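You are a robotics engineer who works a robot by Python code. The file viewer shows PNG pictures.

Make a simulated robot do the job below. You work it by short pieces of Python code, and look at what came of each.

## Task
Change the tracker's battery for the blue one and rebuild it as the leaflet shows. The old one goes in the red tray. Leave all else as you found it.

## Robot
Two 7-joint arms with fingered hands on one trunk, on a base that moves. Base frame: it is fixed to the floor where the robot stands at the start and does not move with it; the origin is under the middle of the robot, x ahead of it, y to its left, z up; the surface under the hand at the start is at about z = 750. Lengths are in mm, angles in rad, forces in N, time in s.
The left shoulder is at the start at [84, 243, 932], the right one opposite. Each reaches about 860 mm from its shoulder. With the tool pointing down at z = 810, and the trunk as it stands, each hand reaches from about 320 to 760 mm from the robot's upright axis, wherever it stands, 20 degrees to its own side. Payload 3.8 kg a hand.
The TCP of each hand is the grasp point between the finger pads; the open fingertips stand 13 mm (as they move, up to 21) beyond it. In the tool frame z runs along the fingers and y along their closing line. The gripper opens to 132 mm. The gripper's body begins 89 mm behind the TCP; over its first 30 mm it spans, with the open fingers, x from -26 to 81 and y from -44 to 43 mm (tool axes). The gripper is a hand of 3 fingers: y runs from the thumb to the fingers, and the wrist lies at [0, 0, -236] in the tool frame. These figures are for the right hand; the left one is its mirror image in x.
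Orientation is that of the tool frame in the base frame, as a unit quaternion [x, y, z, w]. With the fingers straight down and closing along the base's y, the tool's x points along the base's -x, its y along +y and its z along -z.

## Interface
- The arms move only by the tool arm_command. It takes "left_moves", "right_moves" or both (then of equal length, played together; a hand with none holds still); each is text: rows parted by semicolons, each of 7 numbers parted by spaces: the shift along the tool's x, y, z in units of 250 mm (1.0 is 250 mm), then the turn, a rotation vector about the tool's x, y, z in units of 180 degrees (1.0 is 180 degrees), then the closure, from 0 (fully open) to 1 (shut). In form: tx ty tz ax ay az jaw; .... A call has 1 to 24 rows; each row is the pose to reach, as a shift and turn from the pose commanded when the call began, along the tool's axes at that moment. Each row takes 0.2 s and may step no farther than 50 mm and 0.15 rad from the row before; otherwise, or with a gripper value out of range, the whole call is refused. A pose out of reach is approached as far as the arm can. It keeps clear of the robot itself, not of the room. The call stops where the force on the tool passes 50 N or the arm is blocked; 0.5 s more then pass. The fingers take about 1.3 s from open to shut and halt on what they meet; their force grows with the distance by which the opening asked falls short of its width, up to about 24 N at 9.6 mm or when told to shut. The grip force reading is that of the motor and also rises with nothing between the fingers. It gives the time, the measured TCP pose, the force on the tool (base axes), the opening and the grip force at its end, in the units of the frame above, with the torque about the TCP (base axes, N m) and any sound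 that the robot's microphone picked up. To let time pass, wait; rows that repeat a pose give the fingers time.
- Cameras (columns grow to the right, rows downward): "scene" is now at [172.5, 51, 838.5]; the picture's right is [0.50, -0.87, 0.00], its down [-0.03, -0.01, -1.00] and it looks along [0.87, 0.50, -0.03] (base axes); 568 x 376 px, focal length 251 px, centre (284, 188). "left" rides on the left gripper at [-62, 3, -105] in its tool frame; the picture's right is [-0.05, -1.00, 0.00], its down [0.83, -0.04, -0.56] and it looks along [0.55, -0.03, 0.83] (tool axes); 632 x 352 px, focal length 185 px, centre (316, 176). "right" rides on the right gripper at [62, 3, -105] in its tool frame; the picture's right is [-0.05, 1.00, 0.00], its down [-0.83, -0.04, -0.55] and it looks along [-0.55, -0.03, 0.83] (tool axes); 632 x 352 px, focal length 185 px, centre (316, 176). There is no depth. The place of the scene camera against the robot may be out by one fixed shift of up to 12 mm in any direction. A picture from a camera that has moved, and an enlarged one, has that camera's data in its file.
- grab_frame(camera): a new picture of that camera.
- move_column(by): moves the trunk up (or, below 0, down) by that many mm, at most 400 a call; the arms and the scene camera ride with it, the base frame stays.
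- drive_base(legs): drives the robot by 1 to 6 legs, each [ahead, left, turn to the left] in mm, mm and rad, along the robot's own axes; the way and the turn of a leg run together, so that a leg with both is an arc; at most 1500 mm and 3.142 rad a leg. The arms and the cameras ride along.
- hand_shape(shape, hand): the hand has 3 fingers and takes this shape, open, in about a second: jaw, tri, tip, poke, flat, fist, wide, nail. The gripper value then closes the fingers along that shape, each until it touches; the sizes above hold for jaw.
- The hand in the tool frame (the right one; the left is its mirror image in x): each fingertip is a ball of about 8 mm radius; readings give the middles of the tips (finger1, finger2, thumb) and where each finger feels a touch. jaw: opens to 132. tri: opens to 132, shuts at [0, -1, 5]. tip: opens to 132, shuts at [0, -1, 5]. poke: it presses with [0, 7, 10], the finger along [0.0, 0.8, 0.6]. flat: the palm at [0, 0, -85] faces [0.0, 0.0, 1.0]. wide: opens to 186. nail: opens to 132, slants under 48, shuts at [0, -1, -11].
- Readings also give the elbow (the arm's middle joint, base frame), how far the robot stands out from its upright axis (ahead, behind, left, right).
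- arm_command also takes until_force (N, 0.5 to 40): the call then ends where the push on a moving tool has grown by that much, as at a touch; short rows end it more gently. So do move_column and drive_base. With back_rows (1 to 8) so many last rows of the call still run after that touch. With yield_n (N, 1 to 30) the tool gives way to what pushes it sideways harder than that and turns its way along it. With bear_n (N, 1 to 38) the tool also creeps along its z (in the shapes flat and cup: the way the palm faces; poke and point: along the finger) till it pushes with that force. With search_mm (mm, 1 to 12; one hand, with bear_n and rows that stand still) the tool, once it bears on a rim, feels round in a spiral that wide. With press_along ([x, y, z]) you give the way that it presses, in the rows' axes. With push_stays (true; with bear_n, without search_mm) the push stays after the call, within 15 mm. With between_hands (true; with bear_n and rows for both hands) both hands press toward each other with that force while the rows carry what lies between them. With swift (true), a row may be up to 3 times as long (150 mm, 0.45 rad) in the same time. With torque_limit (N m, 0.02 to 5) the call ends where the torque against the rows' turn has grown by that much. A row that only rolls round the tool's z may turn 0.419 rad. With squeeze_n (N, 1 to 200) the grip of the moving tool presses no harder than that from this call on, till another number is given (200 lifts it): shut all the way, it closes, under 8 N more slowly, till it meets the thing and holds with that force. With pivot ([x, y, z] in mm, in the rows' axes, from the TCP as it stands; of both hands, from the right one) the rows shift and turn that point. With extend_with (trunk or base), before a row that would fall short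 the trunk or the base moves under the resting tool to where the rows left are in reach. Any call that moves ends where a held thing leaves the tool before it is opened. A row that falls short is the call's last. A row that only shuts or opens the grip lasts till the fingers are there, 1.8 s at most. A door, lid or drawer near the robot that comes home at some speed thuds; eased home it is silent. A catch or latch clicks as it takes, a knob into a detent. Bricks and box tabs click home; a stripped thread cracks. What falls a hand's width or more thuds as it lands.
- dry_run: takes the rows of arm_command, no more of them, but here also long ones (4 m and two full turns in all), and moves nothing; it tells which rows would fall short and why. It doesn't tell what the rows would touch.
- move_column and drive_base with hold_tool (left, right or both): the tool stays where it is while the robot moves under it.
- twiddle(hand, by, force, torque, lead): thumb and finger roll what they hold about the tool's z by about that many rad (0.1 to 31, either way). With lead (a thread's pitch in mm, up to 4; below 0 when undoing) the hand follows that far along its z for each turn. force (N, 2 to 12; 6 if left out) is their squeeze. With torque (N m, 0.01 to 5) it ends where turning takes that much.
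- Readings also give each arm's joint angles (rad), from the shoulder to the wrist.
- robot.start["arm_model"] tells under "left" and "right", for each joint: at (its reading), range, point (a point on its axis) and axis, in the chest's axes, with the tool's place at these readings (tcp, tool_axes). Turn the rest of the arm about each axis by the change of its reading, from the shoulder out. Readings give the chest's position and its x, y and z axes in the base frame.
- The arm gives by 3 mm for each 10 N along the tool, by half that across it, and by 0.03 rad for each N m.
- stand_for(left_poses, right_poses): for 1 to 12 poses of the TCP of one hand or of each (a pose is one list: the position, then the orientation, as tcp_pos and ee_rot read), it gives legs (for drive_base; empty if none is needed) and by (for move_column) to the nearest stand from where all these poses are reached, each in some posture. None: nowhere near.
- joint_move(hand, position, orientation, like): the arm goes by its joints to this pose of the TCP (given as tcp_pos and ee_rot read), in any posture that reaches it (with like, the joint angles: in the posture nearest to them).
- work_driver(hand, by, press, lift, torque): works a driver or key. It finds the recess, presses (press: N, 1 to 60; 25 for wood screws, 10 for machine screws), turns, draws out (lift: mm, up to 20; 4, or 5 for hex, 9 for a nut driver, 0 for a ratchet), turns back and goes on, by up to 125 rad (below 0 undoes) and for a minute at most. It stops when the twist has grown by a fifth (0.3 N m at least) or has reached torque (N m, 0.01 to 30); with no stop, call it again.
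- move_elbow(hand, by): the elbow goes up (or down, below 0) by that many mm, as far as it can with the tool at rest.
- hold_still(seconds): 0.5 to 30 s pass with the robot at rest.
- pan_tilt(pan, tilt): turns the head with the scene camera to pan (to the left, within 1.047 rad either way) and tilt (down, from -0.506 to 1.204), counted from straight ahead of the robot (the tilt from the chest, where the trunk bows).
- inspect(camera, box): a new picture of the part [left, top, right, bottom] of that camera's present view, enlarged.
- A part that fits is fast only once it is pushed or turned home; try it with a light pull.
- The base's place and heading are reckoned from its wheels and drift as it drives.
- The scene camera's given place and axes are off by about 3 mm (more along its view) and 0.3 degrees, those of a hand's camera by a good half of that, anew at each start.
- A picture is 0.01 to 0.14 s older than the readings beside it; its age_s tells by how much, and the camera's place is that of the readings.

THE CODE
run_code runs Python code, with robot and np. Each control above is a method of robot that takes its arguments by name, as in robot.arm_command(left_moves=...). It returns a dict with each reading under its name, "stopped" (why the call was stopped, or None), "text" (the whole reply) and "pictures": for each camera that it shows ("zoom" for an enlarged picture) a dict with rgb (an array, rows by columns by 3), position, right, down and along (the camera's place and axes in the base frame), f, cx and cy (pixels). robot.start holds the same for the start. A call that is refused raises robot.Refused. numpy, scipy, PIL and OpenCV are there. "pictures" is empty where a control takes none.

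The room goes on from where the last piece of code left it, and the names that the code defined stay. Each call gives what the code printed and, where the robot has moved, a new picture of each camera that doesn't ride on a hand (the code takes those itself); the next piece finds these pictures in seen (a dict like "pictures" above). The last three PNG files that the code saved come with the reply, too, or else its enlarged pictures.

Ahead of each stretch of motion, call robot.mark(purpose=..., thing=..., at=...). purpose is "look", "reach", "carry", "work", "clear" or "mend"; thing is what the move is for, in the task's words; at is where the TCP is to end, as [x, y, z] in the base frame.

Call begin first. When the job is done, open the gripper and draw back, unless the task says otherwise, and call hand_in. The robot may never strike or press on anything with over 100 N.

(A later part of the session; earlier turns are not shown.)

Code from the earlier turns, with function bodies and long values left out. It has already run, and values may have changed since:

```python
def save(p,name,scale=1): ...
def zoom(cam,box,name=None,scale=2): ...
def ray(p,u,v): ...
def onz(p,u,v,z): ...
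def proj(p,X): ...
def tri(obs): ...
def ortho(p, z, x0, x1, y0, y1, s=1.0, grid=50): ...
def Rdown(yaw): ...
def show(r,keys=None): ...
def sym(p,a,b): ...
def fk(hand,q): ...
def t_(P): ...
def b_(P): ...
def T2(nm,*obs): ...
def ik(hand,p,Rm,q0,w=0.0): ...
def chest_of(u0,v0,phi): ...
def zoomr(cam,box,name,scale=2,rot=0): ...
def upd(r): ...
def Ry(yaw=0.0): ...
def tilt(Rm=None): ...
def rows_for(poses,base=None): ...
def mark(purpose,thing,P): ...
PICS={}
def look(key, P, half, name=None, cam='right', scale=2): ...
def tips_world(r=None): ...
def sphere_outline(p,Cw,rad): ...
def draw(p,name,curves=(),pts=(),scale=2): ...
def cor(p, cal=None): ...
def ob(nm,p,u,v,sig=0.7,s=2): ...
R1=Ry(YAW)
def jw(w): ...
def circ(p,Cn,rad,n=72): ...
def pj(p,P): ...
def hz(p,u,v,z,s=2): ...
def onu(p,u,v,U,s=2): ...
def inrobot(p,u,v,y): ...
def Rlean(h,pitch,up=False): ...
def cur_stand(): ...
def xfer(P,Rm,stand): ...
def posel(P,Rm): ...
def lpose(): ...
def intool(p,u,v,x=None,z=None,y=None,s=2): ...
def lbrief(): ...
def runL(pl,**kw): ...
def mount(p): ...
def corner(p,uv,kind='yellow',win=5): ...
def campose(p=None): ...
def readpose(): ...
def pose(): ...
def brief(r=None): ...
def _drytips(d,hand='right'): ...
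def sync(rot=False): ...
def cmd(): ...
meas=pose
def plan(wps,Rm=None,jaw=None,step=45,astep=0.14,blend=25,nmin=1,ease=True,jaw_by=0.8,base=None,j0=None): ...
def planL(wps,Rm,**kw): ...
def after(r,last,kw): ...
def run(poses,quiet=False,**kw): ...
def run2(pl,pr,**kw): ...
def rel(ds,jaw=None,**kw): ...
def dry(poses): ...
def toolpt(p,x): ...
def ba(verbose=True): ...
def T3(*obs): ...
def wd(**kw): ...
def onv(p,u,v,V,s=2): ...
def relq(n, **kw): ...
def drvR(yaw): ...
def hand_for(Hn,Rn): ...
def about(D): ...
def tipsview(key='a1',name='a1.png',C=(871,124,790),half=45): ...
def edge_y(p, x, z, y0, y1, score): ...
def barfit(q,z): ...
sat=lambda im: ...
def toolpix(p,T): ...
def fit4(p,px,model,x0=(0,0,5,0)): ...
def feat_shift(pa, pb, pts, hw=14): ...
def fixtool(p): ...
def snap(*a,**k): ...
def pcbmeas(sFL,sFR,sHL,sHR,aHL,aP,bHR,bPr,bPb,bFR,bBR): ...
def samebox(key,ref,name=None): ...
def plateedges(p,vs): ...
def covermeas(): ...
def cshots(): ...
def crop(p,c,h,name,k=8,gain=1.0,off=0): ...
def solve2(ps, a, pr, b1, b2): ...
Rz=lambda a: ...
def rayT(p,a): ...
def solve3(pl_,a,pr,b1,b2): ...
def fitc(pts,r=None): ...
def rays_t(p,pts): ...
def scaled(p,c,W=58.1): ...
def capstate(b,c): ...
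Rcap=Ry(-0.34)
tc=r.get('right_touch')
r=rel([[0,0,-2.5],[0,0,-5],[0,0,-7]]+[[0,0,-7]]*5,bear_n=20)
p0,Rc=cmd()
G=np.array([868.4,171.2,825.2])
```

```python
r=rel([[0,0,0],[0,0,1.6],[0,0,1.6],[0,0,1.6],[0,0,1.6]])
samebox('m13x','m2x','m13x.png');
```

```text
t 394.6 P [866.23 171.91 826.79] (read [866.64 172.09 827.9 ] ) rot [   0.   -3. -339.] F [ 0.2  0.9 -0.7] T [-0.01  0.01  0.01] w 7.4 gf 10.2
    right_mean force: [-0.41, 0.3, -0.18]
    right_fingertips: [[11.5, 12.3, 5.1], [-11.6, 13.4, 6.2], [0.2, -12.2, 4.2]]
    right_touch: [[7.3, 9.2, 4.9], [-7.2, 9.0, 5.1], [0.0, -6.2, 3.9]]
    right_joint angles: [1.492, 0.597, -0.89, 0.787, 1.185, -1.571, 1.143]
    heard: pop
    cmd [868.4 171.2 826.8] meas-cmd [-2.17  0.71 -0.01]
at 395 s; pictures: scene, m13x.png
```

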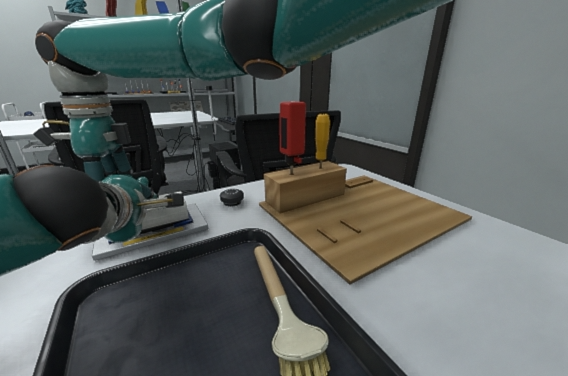

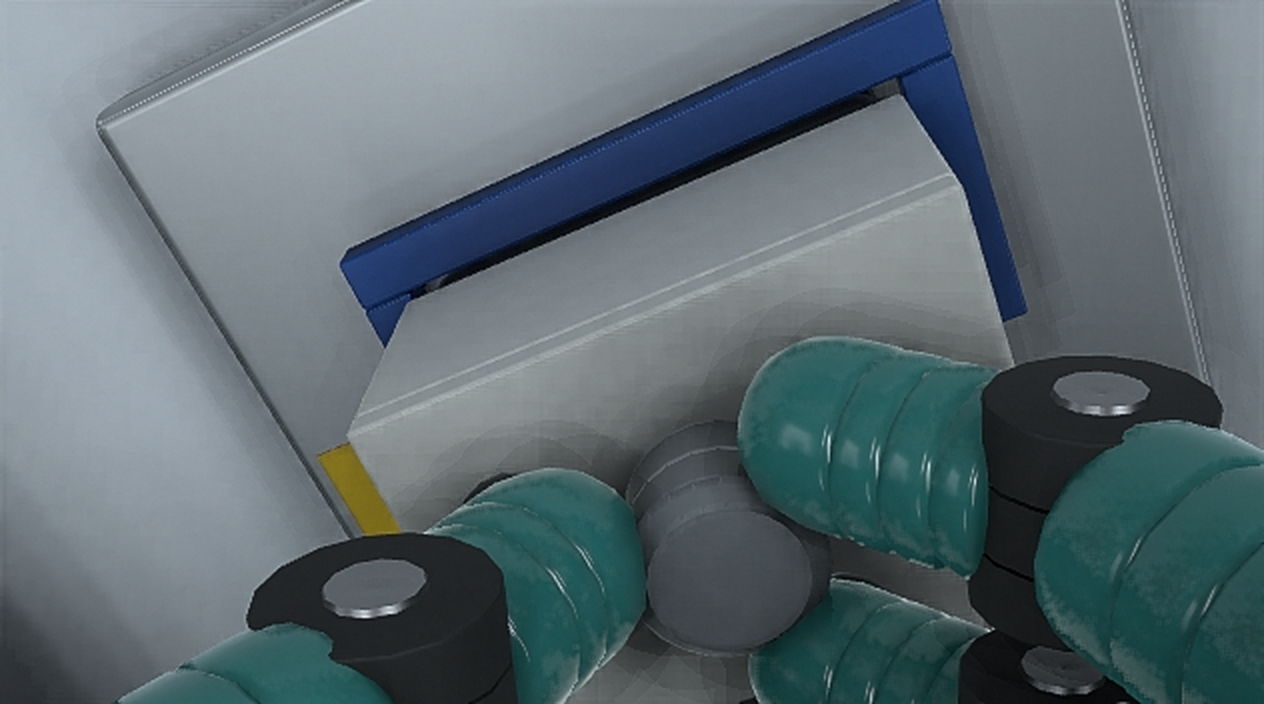

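```python
mark('mend','press the grey cap home again',cmd()[0]+[0,0,-2])
r=rel([[0,0,-1.5],[0,0,-3.5]]+[[0,0,-3.5]]*5,bear_n=16,squeeze_n=18)
samebox('m14x','m2x','m14x.png');
```

```text
t 396.5 P [867.2  171.75 825.11] (read [867.25 171.43 825.6 ] ) rot [   2.   -5. -340.] F [-2.9 -2.9 13.8] T [-0.08  0.04  0.  ] w 8.4 gf 18.2
    right_mean force: [-1.7, -3.61, 16.3]
    right_fingertips: [[11.2, 12.7, 3.6], [-11.8, 11.8, 4.4], [0.1, -10.8, 4.0]]
    right_touch: [[7.4, 9.4, 3.8], [-8.5, 8.8, 5.0], [0.5, -6.3, 4.8]]
    right_joint angles: [1.492, 0.588, -0.888, 0.773, 1.178, -1.564, 1.138]
    cmd [867.14 172.02 816.55] meas-cmd [ 0.06 -0.27  8.56]
at 397 s; pictures: scene, m14x.png
```

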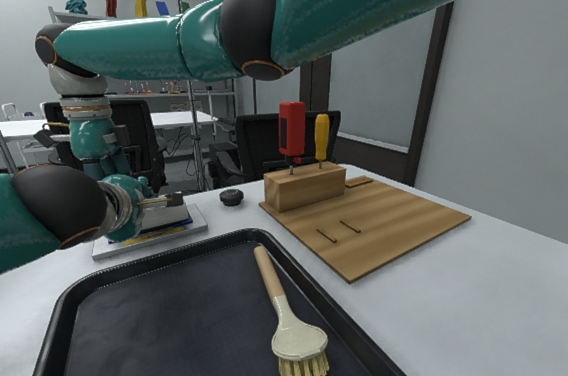

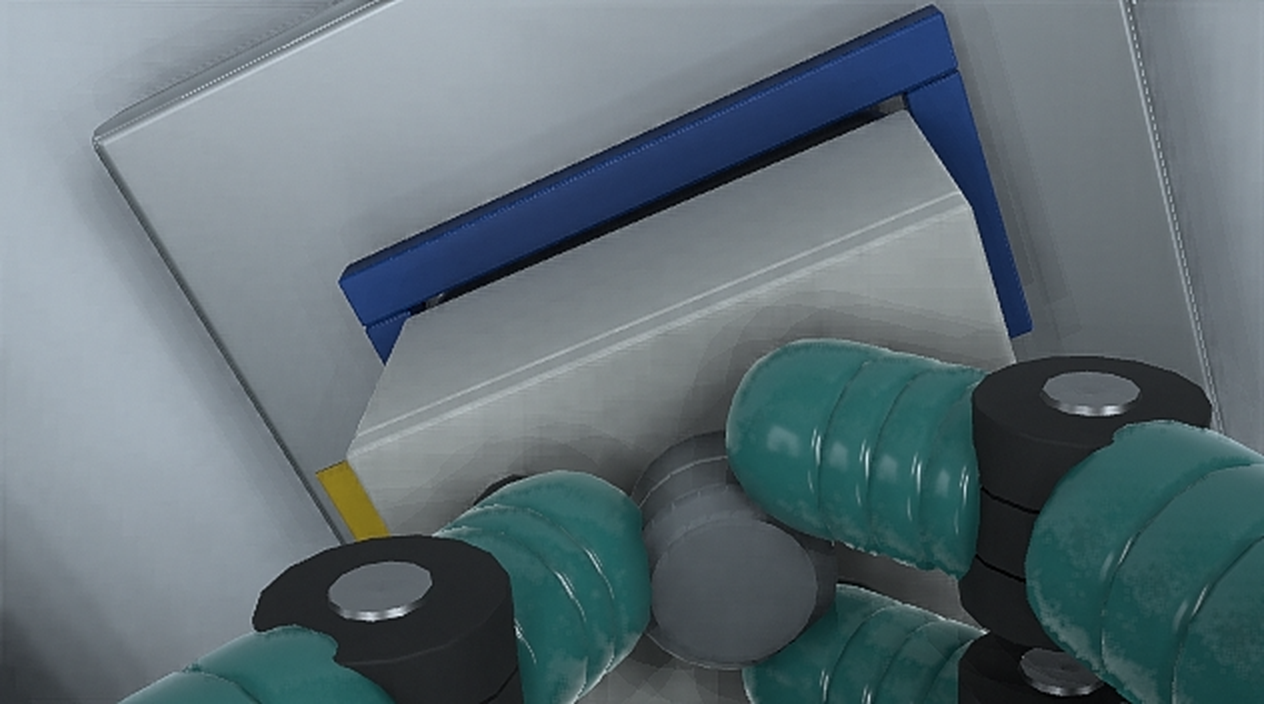

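```python
p0,Rc=cmd()
r=run([(p0+[0.5,-0.3,5],Rc,1.0),(p0+[0.8,-0.6,8.6],Rc,1.0),(p0+[0.8,-0.6,8.6],Rc,jw(30))])
tc=r.get('right_touch');print(tc)
if not tc or all(t is None or t[2]>9 for t in tc):
    p0,Rc=cmd();Pp=np.array([893.7,161.9,840.6])
    mark('mend','top of the grey cap',Pp)
    run(plan([p0+[0,0,16.5],Pp],Rcap,nmin=5,blend=6))
samebox('m15x','m2x','m15x.png');
```

```text
t 398.4 P [868.66 171.67 824.34] (read [868.97 171.74 823.9 ] ) rot [   1.   -4. -339.] F [ 0.1  0.5 -0.1] T [ 0.02 -0.01 -0.03] w 30.6 gf 0.0
    right_fingertips: [[12.3, 21.3, 5.1], [-12.6, 22.5, 5.0], [-0.5, -24.3, 3.7]]
    right_joint angles: [1.494, 0.59, -0.887, 0.771, 1.178, -1.567, 1.134]
    heard: snap
    cmd [867.94 171.42 825.15] meas-cmd [ 0.72  0.25 -0.81]
None
t 399.9 P [893.75 160.78 840.27] (read [893.98 160.69 840.1 ] ) rot [   1.   -2. -339.] F [ 0.1  0.7 -0.1] T [-0.06 -0.02  0.02] w 30.6 gf 0.0
    right_fingertips: [[12.3, 21.3, 5.1], [-12.6, 22.5, 5.0], [-0.5, -24.3, 3.7]]
    right_joint angles: [1.574, 0.543, -0.88, 0.546, 1.176, -1.552, 0.99]
    cmd [893.7 161.9 840.6] meas-cmd [ 0.05 -1.12 -0.33]
at 400 s; pictures: scene, m15x.png
```

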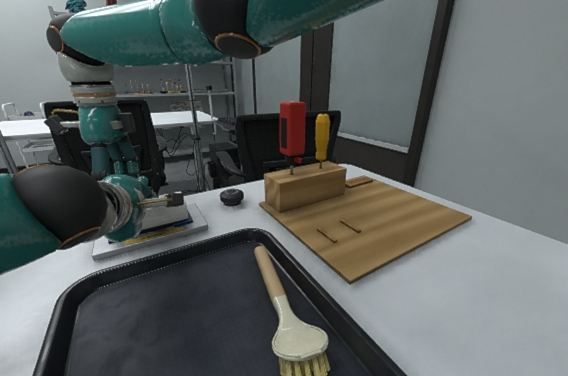

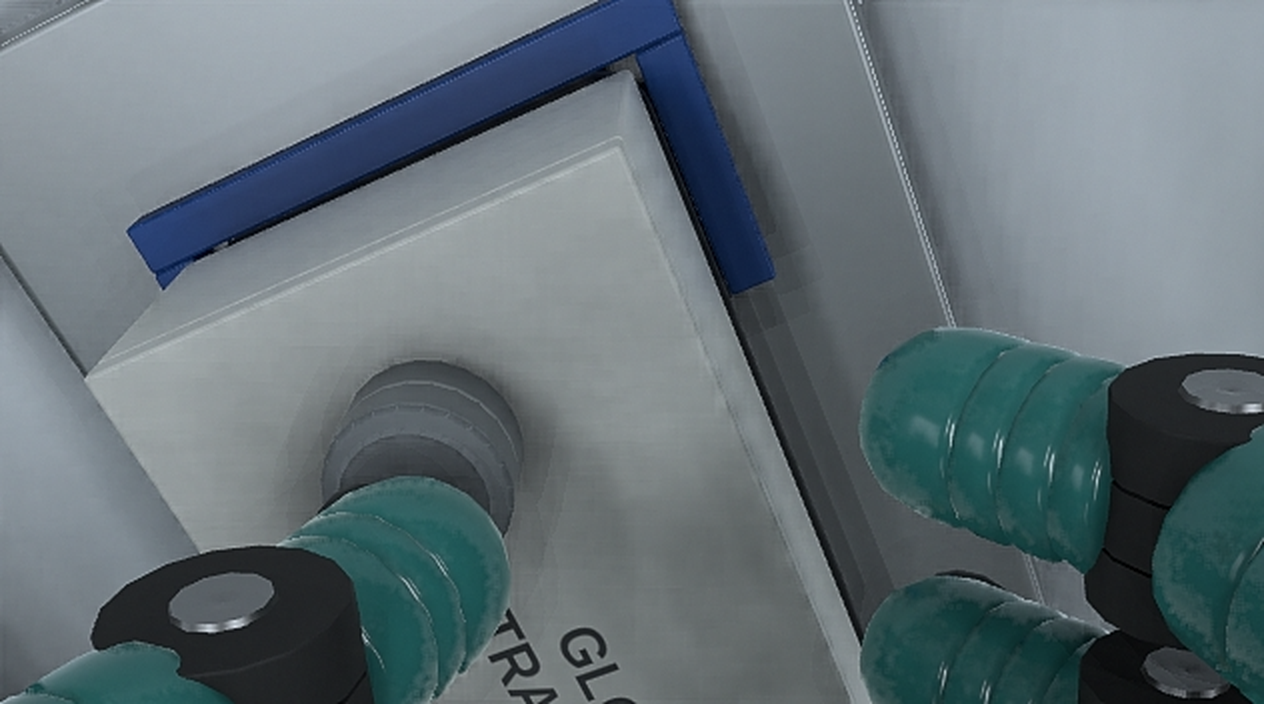

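```python
p0,Rc=cmd()
mark('work','press the grey cap home',p0+[0,0,-5])
r=rel([[0,0.5,-2.5],[0,0.5,-5],[0,0.5,-7],[0,0.5,-7],[0,0.5,-7]],bear_n=16)
samebox('m16x','m2x','m16x.png')
PKp=np.array([911.1,-52.1,773.9]);H=PKp+[0,0,32]
mark('reach','black puck',PKp)
p0,Rc=cmd()
ps_=plan([p0+[0,0,28],[900,135,897],[908,30,890],H+[0,0,25],H],R1,nmin=13,blend=30)
out=[(p,Rm,jw(30)+(jw(74)-jw(30))*float(np.clip((110-p[1])/110,0,1))) for p,Rm,j in ps_]
run(out)
look('n1r',(911.1,-52.1,772),45,'n1r.png');look('n1s',(911.1,-52.1,775),35,'n1s.png',cam='scene');lbrief()
```

```text
t 401.6 P [891.49 160.42 838.33] (read [891.27 160.86 839.3 ] ) rot [   4.    6. -336.] F [-0.6 -3.2 17.4] T [0.09 0.48 0.09] w 27.7 gf 0.0
    right_mean force: [-1.08, -3.03, 18.93]
    right_fingertips: [[12.3, 21.3, 5.1], [-12.6, 22.5, 5.0], [1.0, -22.7, 4.0]]
    right_touch: [-, -, [0.1, -24.1, 14.9]]
    right_joint angles: [1.581, 0.525, -0.873, 0.501, 1.178, -1.546, 0.962]
    cmd [893.79 160.47 829.11] meas-cmd [-2.29 -0.05  9.21]
t 404.7 P [910.08 -49.74 808.15] (read [910.16 -49.57 807.9 ] ) rot [-0. -0. 15.] F [-0.9 -0.4 -0.1] T [-0.02 -0.02  0.  ] w 73.5 gf 0.2
    right_fingertips: [[11.8, 43.8, 5.1], [-11.8, 44.7, 5.7], [0.8, -46.6, 4.0]]
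    right_joint angles: [1.278, 0.942, -0.782, 0.813, 1.255, -1.517, 0.431]
    cmd [911.1 -52.1 805.9] meas-cmd [-1.02  2.36  2.25]
t 404.7 L [837.13 125.62 814.2 ] tips [[849.2, 108.8, 815.6], [855.7, 132.2, 815.8], [843.1, 123.8, 863.7]] F [ 1.8 -0.4 11.5] q [1.33, 0.056, -1.182, 1.054, 0.058, -0.634, 1.082] touch [[-11.6, 3.9, 16.6], [12.0, 2.7, 17.4], None] stop None chest [140.1, 197.6, 1147.3] head [-0.899, 0.401]
at 405 s; pictures: scene, m16x.png, n1r.png, n1s.png
```

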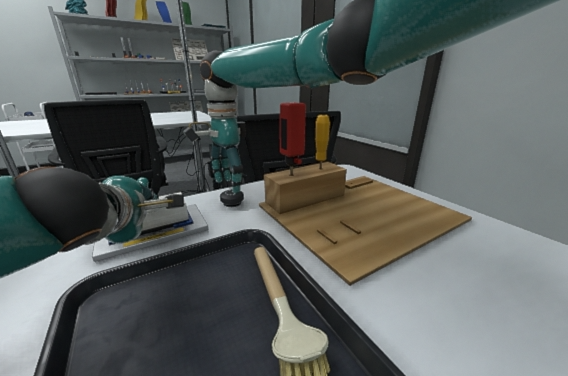

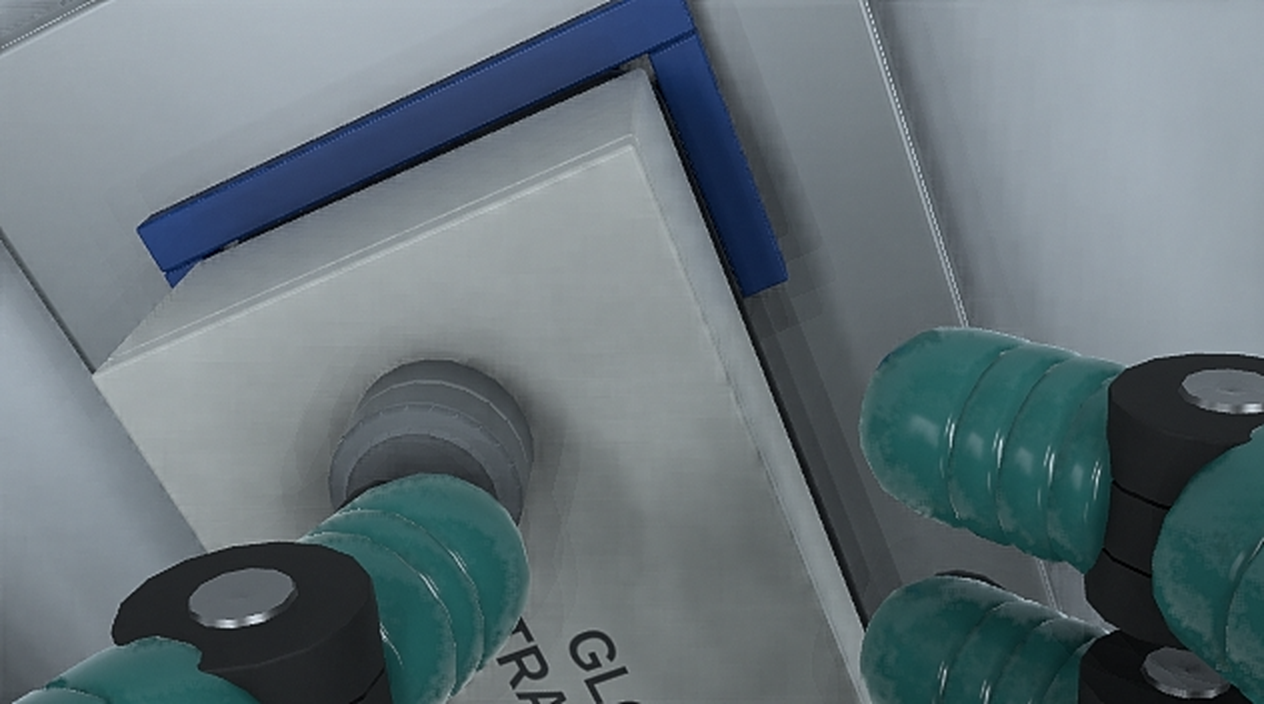

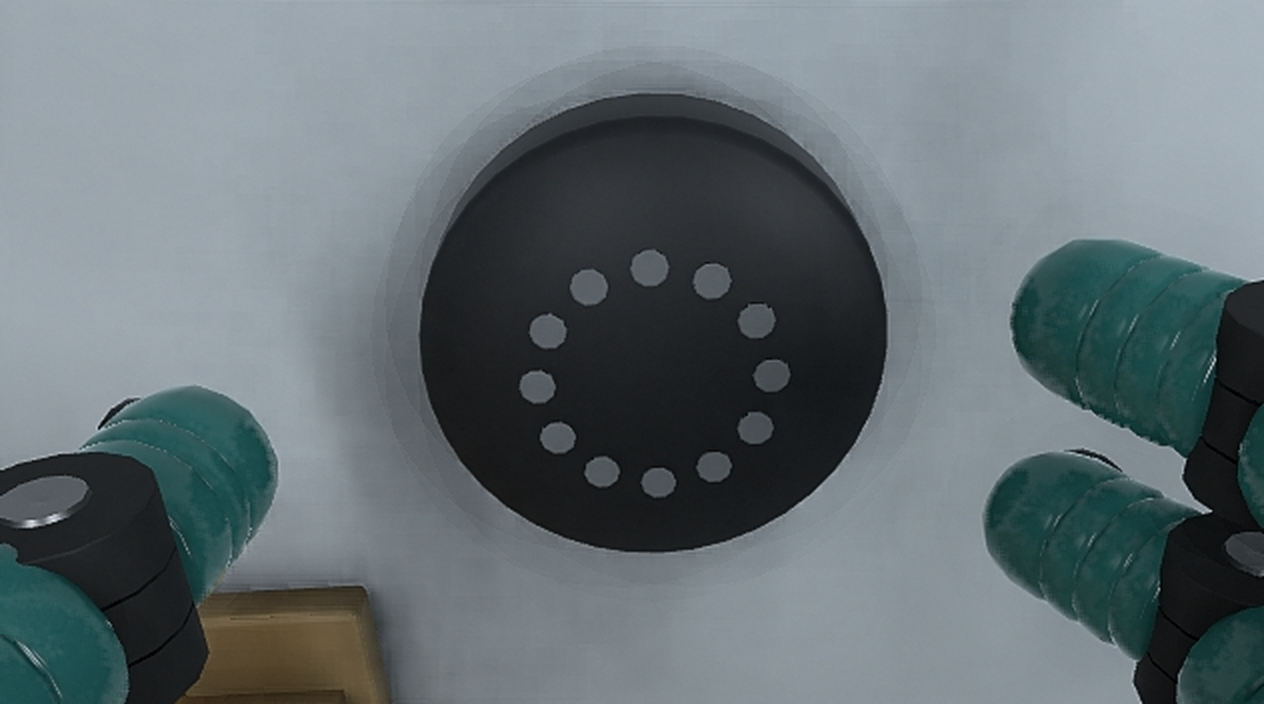

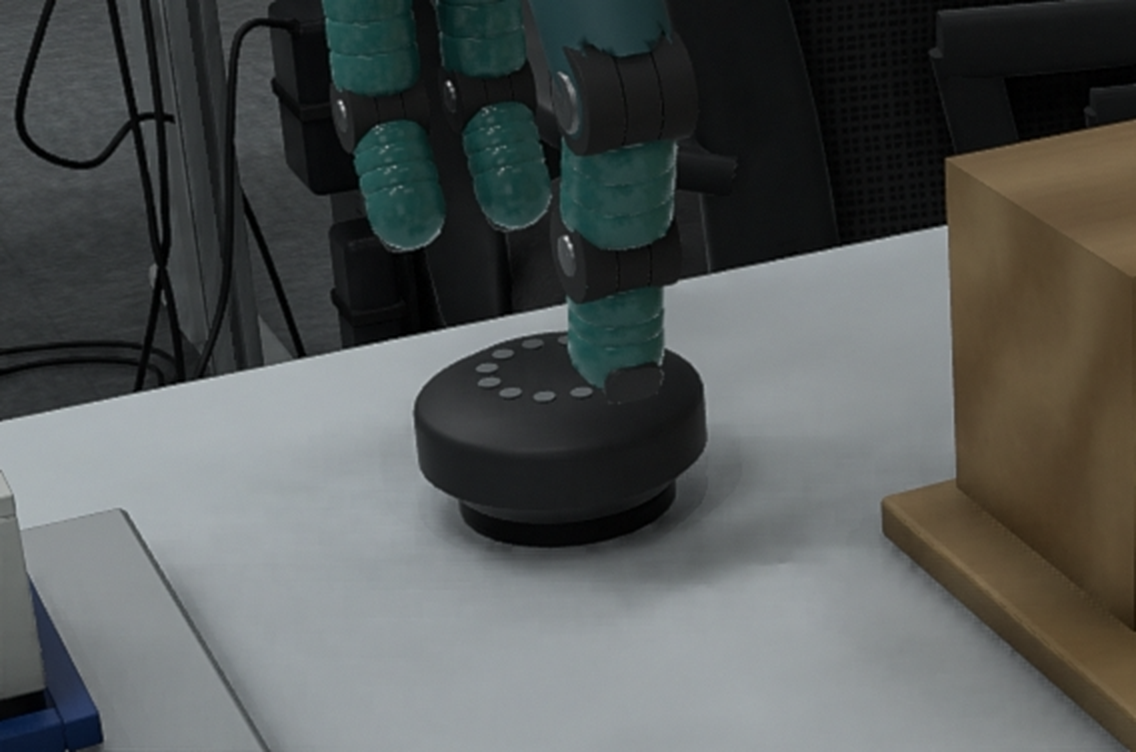

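```python
p=PICS['n1r'];ps=PICS['n1s']
dots=[(649,268),(712,281),(757,320),(772,375),(756,428),(714,467),(658,482),(601,471),(557,438),(537,386),(548,331),(589,287)]
for z in [779,781]:
    D=np.array([hz(p,*d,z) for d in dots]);print(z,D.mean(0),np.linalg.norm(D-D.mean(0),axis=1).mean())
C=D.mean(0)
print('rim',[hz(p,*a,774).round(1) for a in [(420,335),(887,325),(655,116),(652,552)]])
for a in [(560,452),(560,508),(565,546)]:
    for r_ in [27,19.5]: print(a,r_,onu(ps,*a,C[0]-r_*0.95).round(1))
print(onu(ps,544,397,C[0]-12.5),onu(ps,415,410,C[0]+8),onu(ps,706,400,C[0]-8),onu(ps,461,515,C[0]+6),onu(ps,675,500,C[0]-6))
```

```text
779 [912.56 -54.74 779.  ] 14.38231492667748
781 [912.53 -53.78 781.  ] 14.16626920978105
rim [array([883.8, -49.8, 774. ]), array([941.5, -50.7, 774. ]), array([913.4, -24.7, 774. ]), array([911.8, -83.3, 774. ])]
(560, 452) 27 [886.9 -45.7 774.5]
(560, 452) 19.5 [894.  -47.9 771. ]
(560, 508) 27 [886.9 -44.7 762.5]
(560, 508) 19.5 [894.  -46.9 758.9]
(565, 546) 27 [886.9 -45.  754. ]
(565, 546) 19.5 [894.  -47.2 750.3]
[900.03 -47.44 780.64] [920.53 -27.04 774.25] [904.53 -82.74 770.26] [918.53 -33.62 749.9 ] [906.53 -75.29 748.27]
at 405 s; pictures: none, as the robot has not moved
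```

```python
G=np.array([911.7,-53.8,773.3])
mark('reach','black puck',G)
pL,RLn=lpose()
pl=planL([pL+[-3,1,30],[740,215,900],[660,275,915]],Rlean(-0.25,0.55,True),nmin=9,blend=30)
pr=plan([G+[0,0,6],G],R1,jw(68),nmin=len(pl))
assert len(pl)==len(pr)
run2(pl,pr)
run([(G,R1,1.0)],squeeze_n=20)
look('n2r',(912.5,-53.8,772),45,'n2r.png');look('n2s',(871,124,800),45,'n2s.png',cam='scene');
```

```text
t 407.6 L [660.68 276.03 910.  ] tips [[668.7, 261.3, 905.7], [679.3, 283.7, 908.4], [669.9, 273.5, 956.9]] F [ 0.8  0.2 -0.1] q [1.189, 0.733, -1.087, 2.192, 0.281, -1.178, 1.079] touch None stop None chest [141.5, 198.0, 1145.1] head [-0.899, 0.401]
t 407.6 P [911.49 -53.32 773.66] (read [911.46 -53.48 773.5 ] ) rot [-0.  1. 14.] F [ 0.5 -0.3  0. ] T [ 0.01 -0.    0.02] w 68.9 gf 0.0
    right_fingertips: [[11.6, 43.4, 5.0], [-12.7, 42.7, 5.1], [0.3, -42.4, 4.3]]
    right_joint angles: [1.255, 0.902, -0.784, 0.747, 1.239, -1.456, 0.394]
    cmd [911.7 -53.8 773.3] meas-cmd [-0.21  0.48  0.36]
t 408.9 P [911.48 -53.61 773.56] (read [911.48 -53.71 773.4 ] ) rot [-0.  1. 12.] F [-0.6  0.2 -0.8] T [ 0.03 -0.   -0.02] w 49.3 gf 20.0
    right_mean force: [-0.08, 0.02, 0.09]
    right_fingertips: [[11.9, 32.4, 4.7], [-11.5, 33.4, 4.6], [0.2, -32.9, 4.3]]
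    right_touch: [[9.3, 27.6, 5.5], [-9.6, 28.1, 6.4], [-0.7, -27.5, 5.0]]
    right_joint angles: [1.255, 0.902, -0.784, 0.745, 1.239, -1.456, 0.393]
    cmd [911.7 -53.8 773.3] meas-cmd [-0.22  0.19  0.26]
at 409 s; pictures: scene, n2r.png, n2s.png
```

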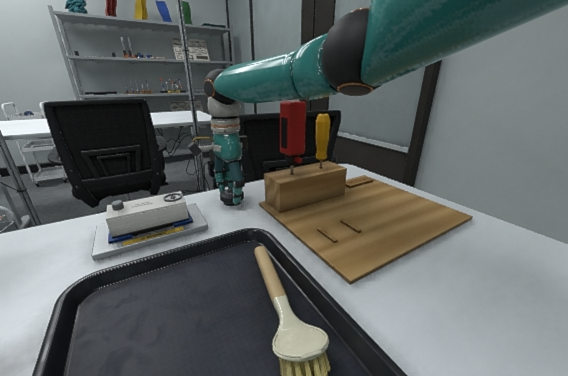

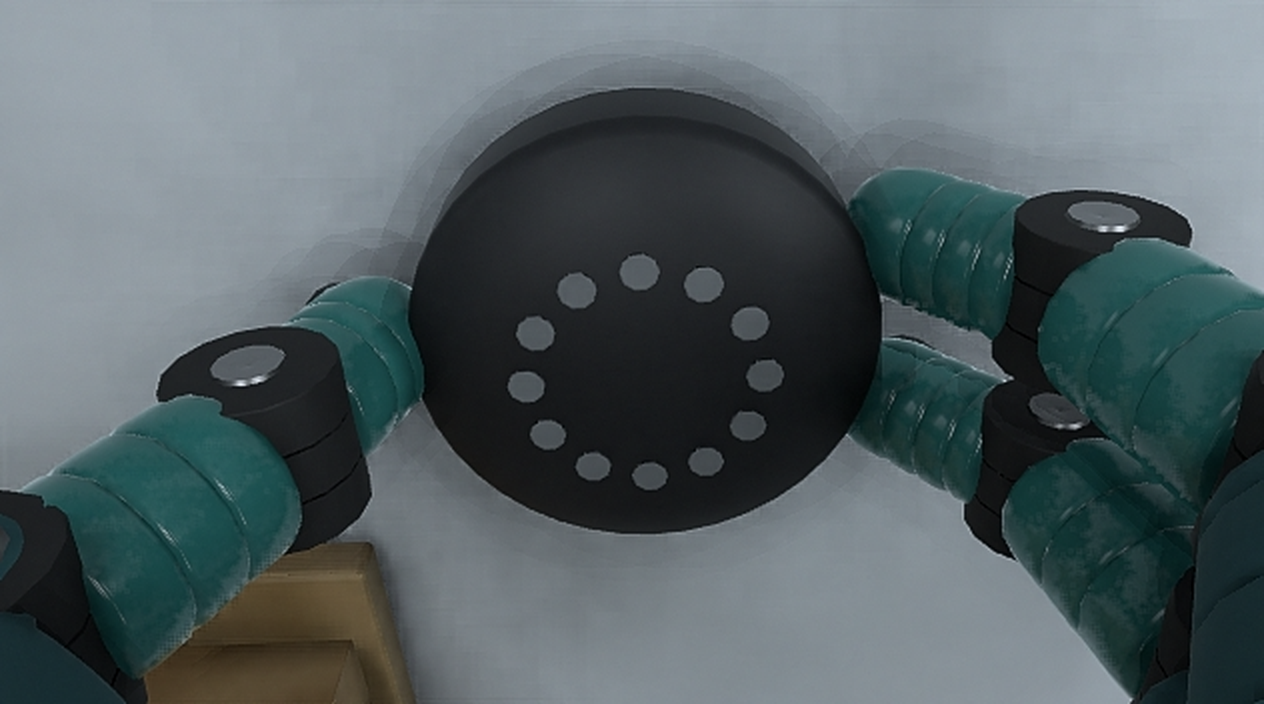

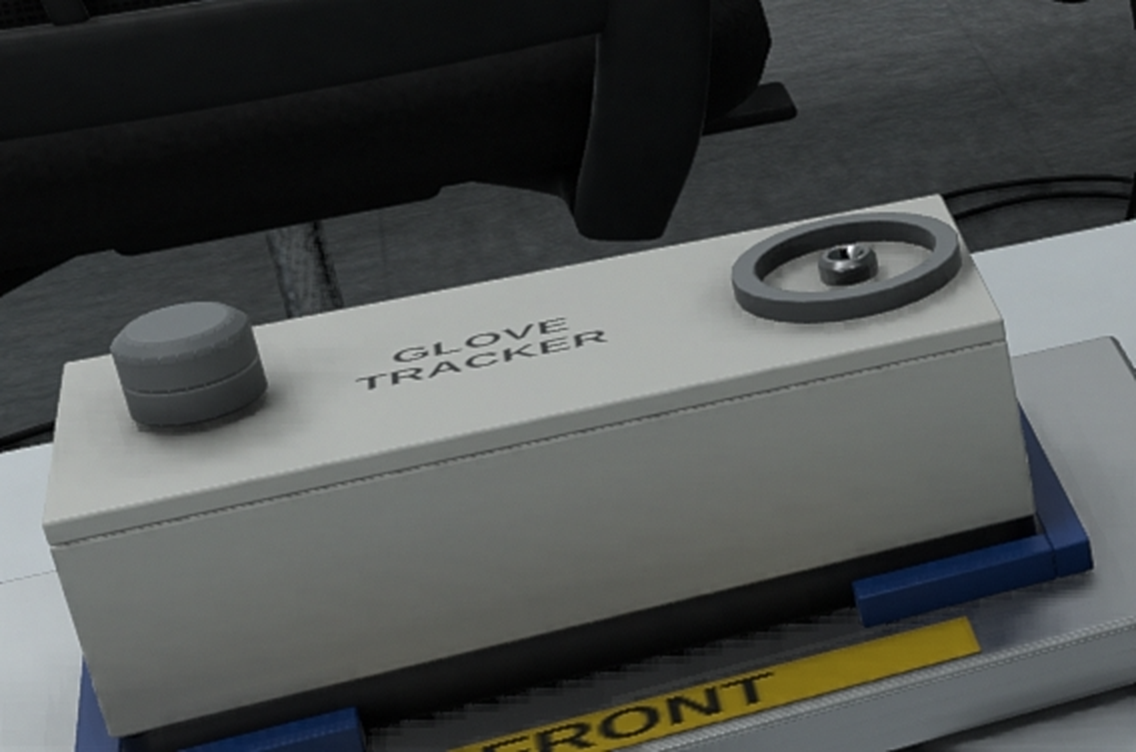

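```python
p=PICS['n2r'];Pm,Rm=meas()
dots2=[(639,272),(704,284),(750,323),(765,375),(748,425),(706,462),(649,476),(592,466),(547,434),(526,386),(535,333),(577,290)]
D=np.array([intool(p,*d,z=Pm[2]-780.9) for d in dots2]);pkT=D.mean(0);print(pkT,np.linalg.norm(D-pkT,axis=1).mean())
ps=PICS['n2s'];print('ring',onu(ps,846,256,871.2),onu(ps,733,280,872.5),onu(ps,958,240,869.5))
ringC=np.array([871.1,77.9,809.7]);pkB=np.array([pkT[0],pkT[1],Pm[2]-750])
Pf=ringC+[0,0,8]-R1.apply(pkB);print(Pf)
mark('carry','black puck onto the ring',Pf-[0,0,8])
p0,Rc=cmd()
run(plan([p0+[0,0,85],Pf+[0,-25,18],Pf+[0,0,10],Pf],R1,nmin=10,blend=30))
look('o1r',(871,100,812),50,'o1r.png');look('o1s',(871,78,820),20,'o1s.png',cam='scene');
```

```text
[-0.56  1.12 -7.34] 14.12297545007573
ring [871.2   78.49 814.22] [872.5   95.8  813.32] [869.5   61.12 813.91]
[869.97  78.45 841.26]
t 411.3 P [869.53  81.41 840.65] (read [870.28  80.93 841.2 ] ) rot [ 1.  0. 14.] F [-0.4  0.5 -0.5] T [-0.03 -0.04  0.  ] w 48.9 gf 20.3
    right_fingertips: [[12.5, 32.8, 4.4], [-11.5, 33.4, 4.6], [0.2, -32.9, 4.3]]
    right_touch: [[8.5, 27.9, 5.9], [-9.2, 28.1, 5.9], [-1.0, -26.5, 4.1]]
    right_joint angles: [1.36, 0.833, -0.81, 1.051, 1.222, -1.632, 0.775]
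    cmd [869.97  78.45 841.26] meas-cmd [-0.44  2.96 -0.61]
at 411 s; pictures: scene, o1r.png, o1s.png
```

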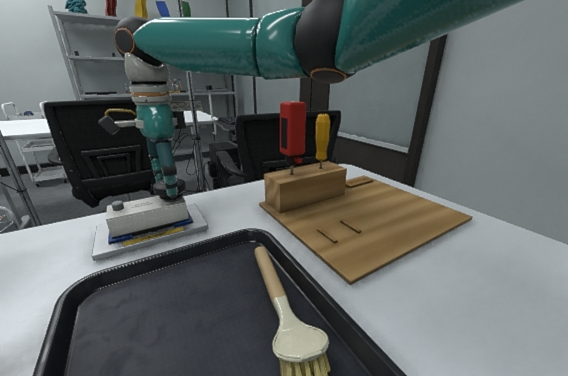

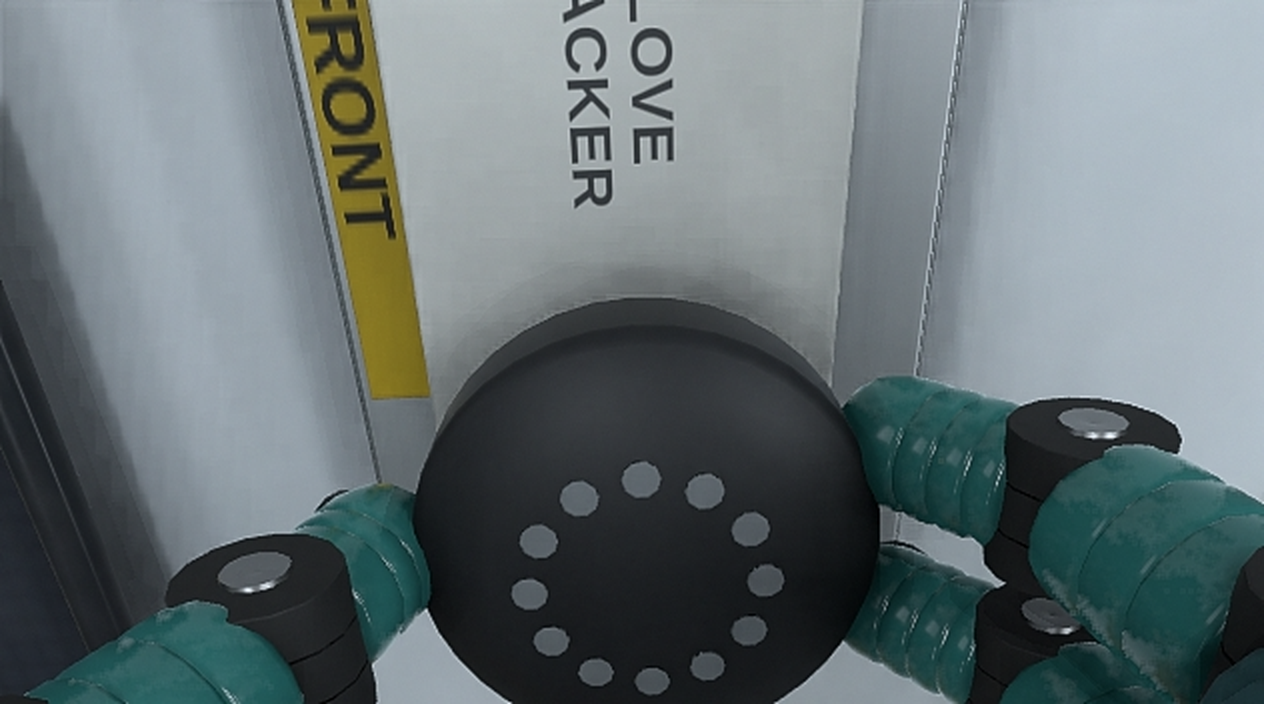

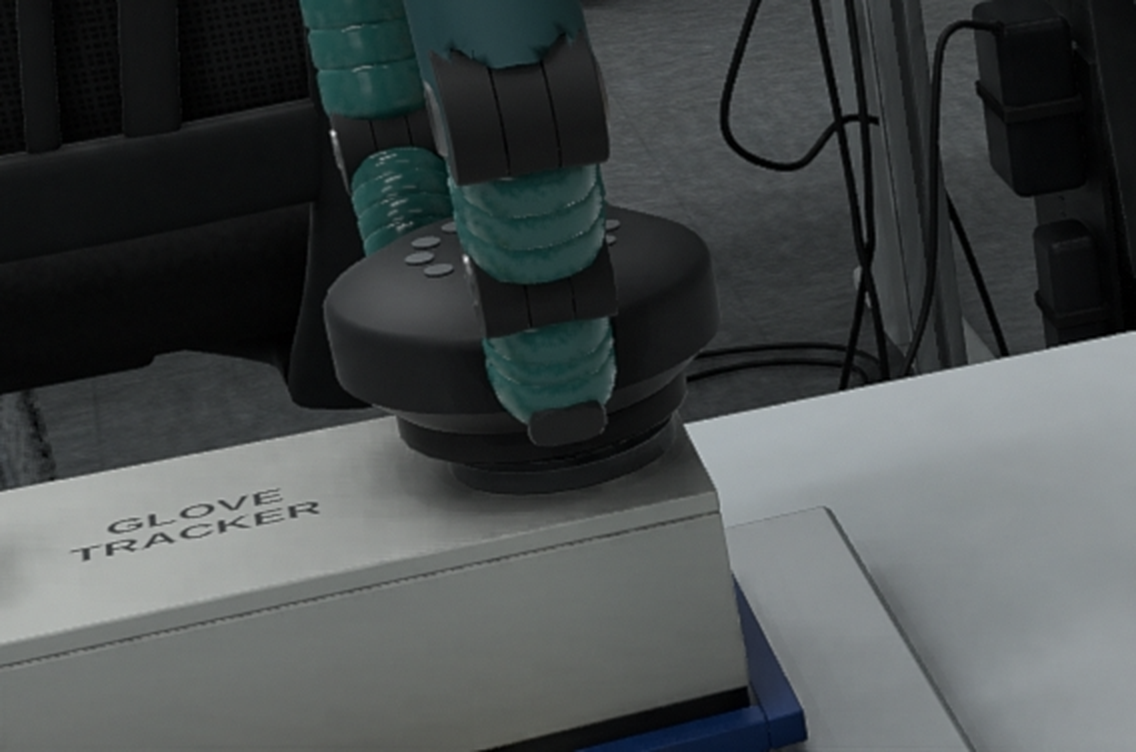

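```python
p=PICS['o1r'];ps=PICS['o1s'];Pm,Rm=meas()
fe=[hz(p,*a,809.7) for a in [(368,0),(400,210),(430,398)]];be=[hz(p,*a,809.7) for a in [(862,0),(846,210),(833,385)]]
print(np.round(fe,2),np.round(be,2))
dots3=[(642,479),(705,491),(751,529),(766,580),(749,630),(707,666),(652,681),(596,672),(551,641),(530,594),(538,541),(579,498)]
D=np.array([hz(p,*d,Pm[2]+7.34) for d in dots3]);print('dots',D.mean(0),np.linalg.norm(D-D.mean(0),axis=1).mean())
print('skirt',onu(ps,399,425,872.5),onu(ps,687,385,869.5));print('ring',onu(ps,453,468,872.5),onu(ps,680,428,869.5))
print('wall',onu(ps,324,312,873),onu(ps,712,255,869))
```

```text
[[839.65 140.4  809.7 ]
 [839.61 117.24 809.7 ]
 [839.77  91.46 809.7 ]] [[897.96 138.38 809.7 ]
 [898.32 115.18 809.7 ]
 [898.73  91.34 809.7 ]]
dots [870.5   81.51 847.99] 14.051826271778834
skirt [872.5  101.96 819.36] [869.5   58.11 817.96]
ring [872.5   95.44 810.06] [869.5   60.32 810.48]
wall [873.   109.12 840.58] [869.    50.98 840.34]
at 411 s; pictures: none, as the robot has not moved
```

```python
rel([[-1.4,0.5,-2],[-1.4,0.5,-3.5]])
samebox('o2r','o1r','o2r.png');samebox('o2s','o1s','o2s.png');
```

```text
t 411.8 P [869.14  79.46 837.91] (read [869.97  79.54 837.9 ] ) rot [-0.  0. 13.] F [-0.2  0.6 -0.5] T [-0.    0.02 -0.02] w 48.9 gf 20.0
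    right_fingertips: [[12.5, 32.8, 4.4], [-11.5, 33.4, 4.6], [0.2, -32.9, 4.3]]
    right_touch: [[8.3, 28.1, 5.2], [-9.2, 28.2, 5.6], [-1.1, -26.9, 3.2]]
    right_joint angles: [1.353, 0.834, -0.81, 1.056, 1.22, -1.627, 0.777]
    cmd [868.57  78.95 837.76] meas-cmd [0.58 0.51 0.15]
at 412 s; pictures: scene, o2r.png, o2s.png
```

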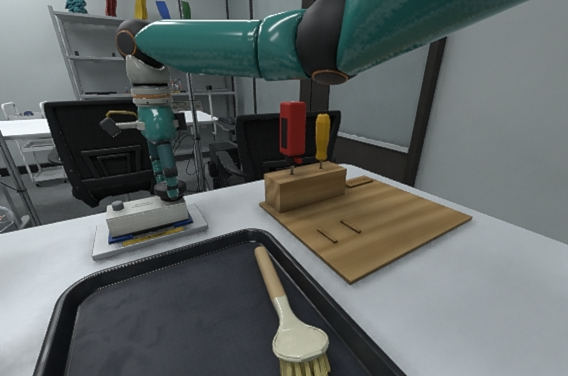

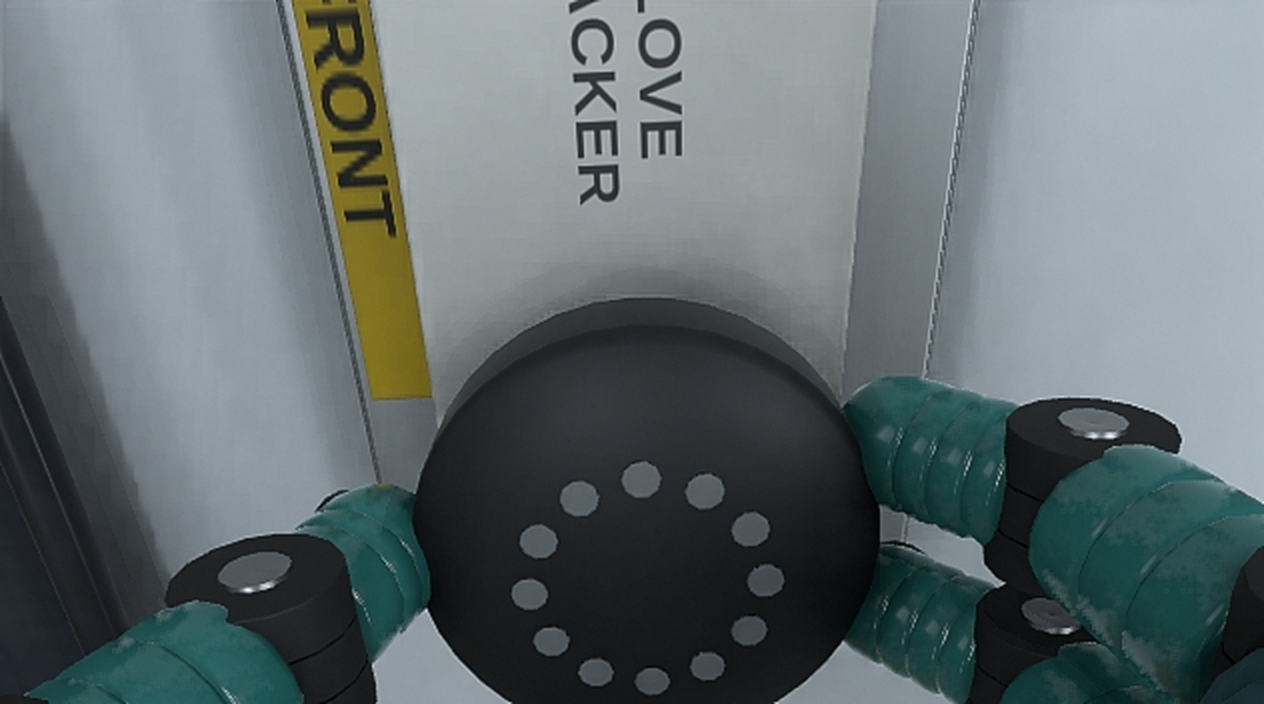

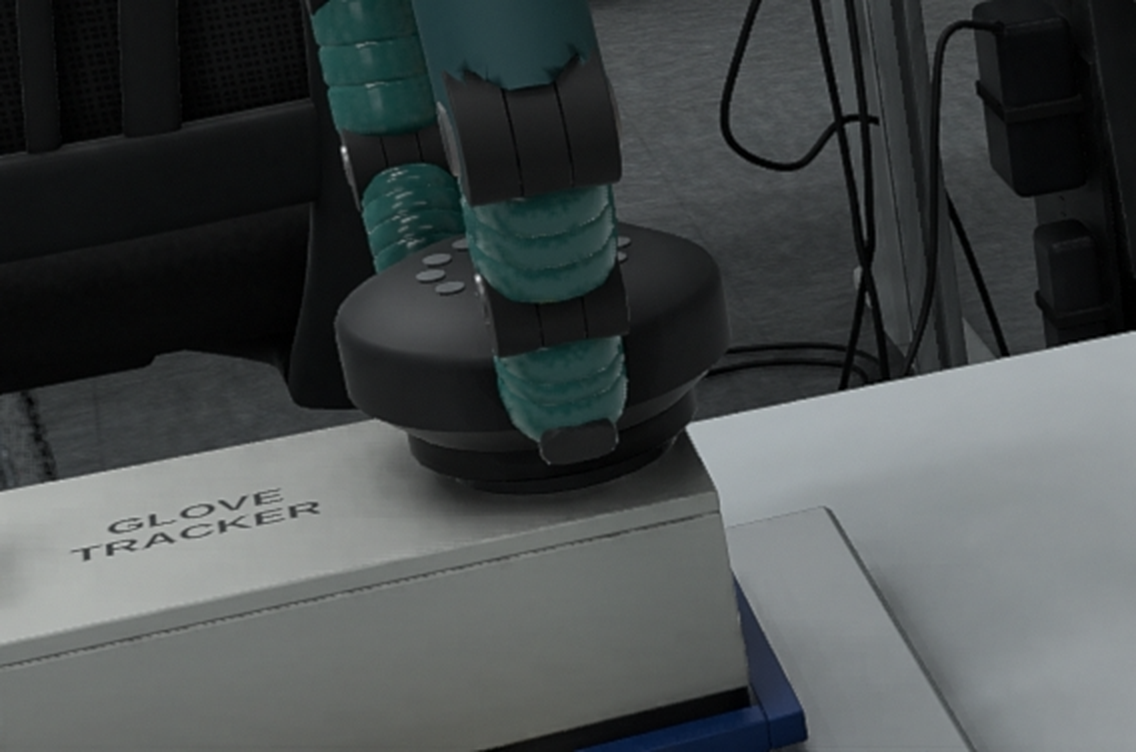

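```python
p=PICS['o2r'];ps=PICS['o2s'];Pm,Rm=meas()
fe=[hz(p,*a,809.7) for a in [(371,0),(403,210),(433,398)]];be=[hz(p,*a,809.7) for a in [(876,0),(858,210),(843,395)]]
print(np.round(fe,2),np.round(be,2))
D=np.array([hz(p,*d,Pm[2]+7.34) for d in dots3]);print('dots',D.mean(0))
print('skirt',onu(ps,409,443,872.5),onu(ps,696,403,869.5));print('ring earlier',onu(PICS['n2s'],733,280,872.5)[1]/2+onu(PICS['n2s'],958,240,869.5)[1]/2)
print('wall',onu(ps,334,329,873),onu(ps,722,272,869))
print('corner now',onu(ps,716,493,841.5),'earlier',onu(PICS['n2s'],1002,321,841.5))
```

```text
[[840.18 137.88 809.7 ]
 [840.12 115.11 809.7 ]
 [840.24  89.73 809.7 ]] [[898.77 135.71 809.7 ]
 [899.   112.91 809.7 ]
 [899.39  87.95 809.7 ]]
dots [870.04  78.64 845.25]
skirt [872.5  101.11 815.93] [869.5   57.22 814.43]
ring earlier 78.46037393783782
wall [873.   108.28 837.47] [869.    49.9  837.06]
corner now [841.5   59.67 810.05] earlier [841.5   59.61 810.28]
at 412 s; pictures: none, as the robot has not moved
```

```python
mark('work','press the black puck on',cmd()[0]+[0,-0.6,-5])
r=rel([[0,-0.7,-d] for d in [0.3,1.5,3,4.5,6,7.5,9]],until_force=6)
samebox('o3s','o1s','o3s.png');
```

```text
t 413.7 P [868.5   78.55 834.29] (read [868.81  78.17 834.4 ] ) rot [ 1. -2. 13.] F [2.2 1.1 1. ] T [ 0.03 -0.04  0.02] w 49.0 gf 20.2
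    right_fingertips: [[11.6, 32.2, 4.8], [-11.5, 33.4, 4.6], [0.0, -31.9, 4.2]]
    right_touch: [[8.6, 27.8, 5.8], [-9.0, 29.4, 5.7], [-0.6, -26.7, 3.5]]
    right_joint angles: [1.342, 0.836, -0.808, 1.063, 1.216, -1.62, 0.778]
    heard: snap
    stopped in row 7 (right hand): the force on the tool changed by as much as was asked; the commanded pose now lies on the row's line, as far along as the tool got
    cmd [868.38  78.45 833.95] meas-cmd [0.13 0.1  0.35]
at 414 s; pictures: scene, o3s.png
```

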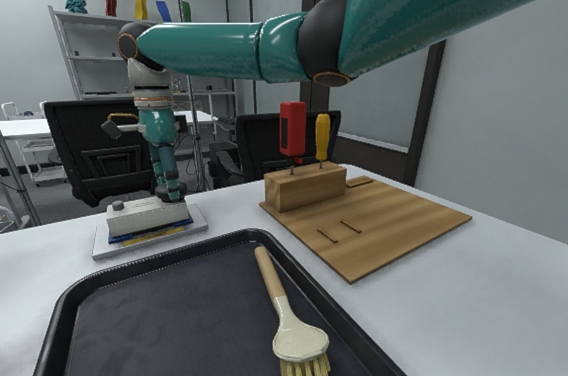

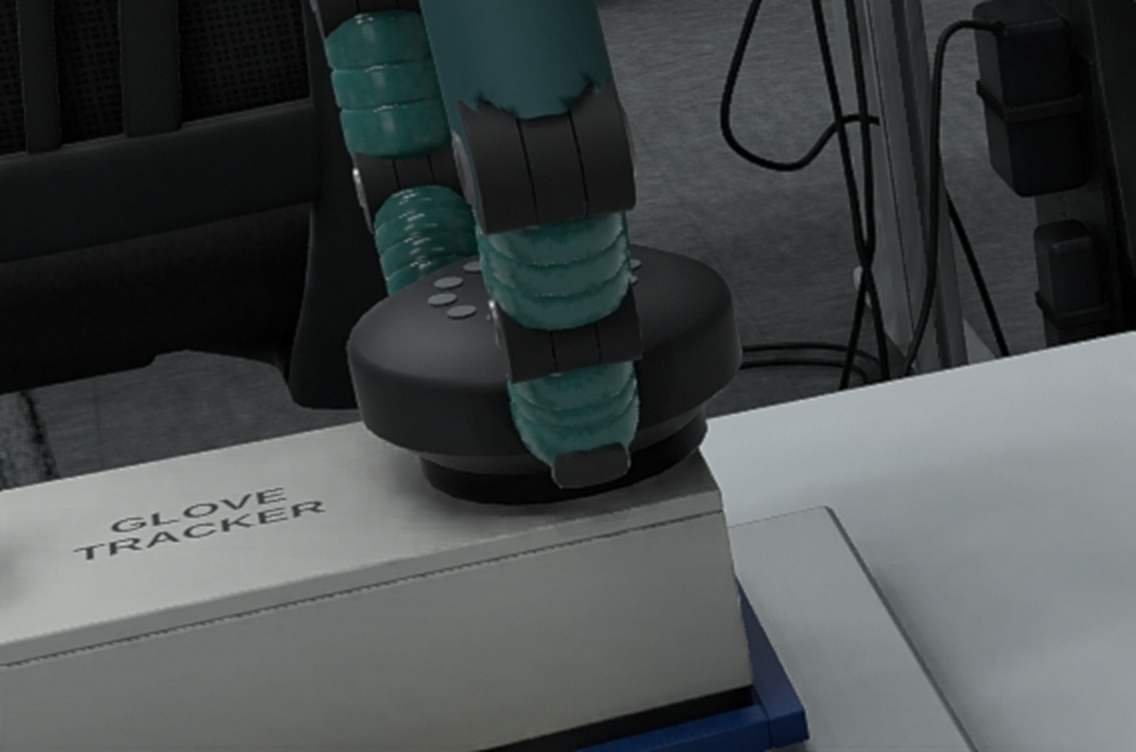

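```python
mark('work','light pull on the black puck',cmd()[0]+[0,0,1.5])
r=rel([[0.3,0.1,1.6]]*4)
samebox('o4s','o1s','o4s.png');
```

```text
t 414.6 P [868.5   78.36 833.71] (read [869.15  77.93 834.9 ] ) rot [-0.  0. 12.] F [-1.7  1.9 -1.3] T [ 0.    0.   -0.03] w 49.0 gf 20.0
    right_mean force: [-1.06, 1.38, -1.08]
    right_fingertips: [[12.4, 32.1, 5.0], [-11.5, 33.4, 4.6], [0.0, -31.9, 4.2]]
    right_touch: [[9.5, 27.7, 5.6], [-8.9, 27.4, 5.5], [-0.4, -26.4, 3.3]]
    right_joint angles: [1.346, 0.834, -0.808, 1.054, 1.216, -1.621, 0.773]
    cmd [868.68  78.55 835.55] meas-cmd [-0.18 -0.19 -1.84]
at 415 s; pictures: scene, o4s.png
```

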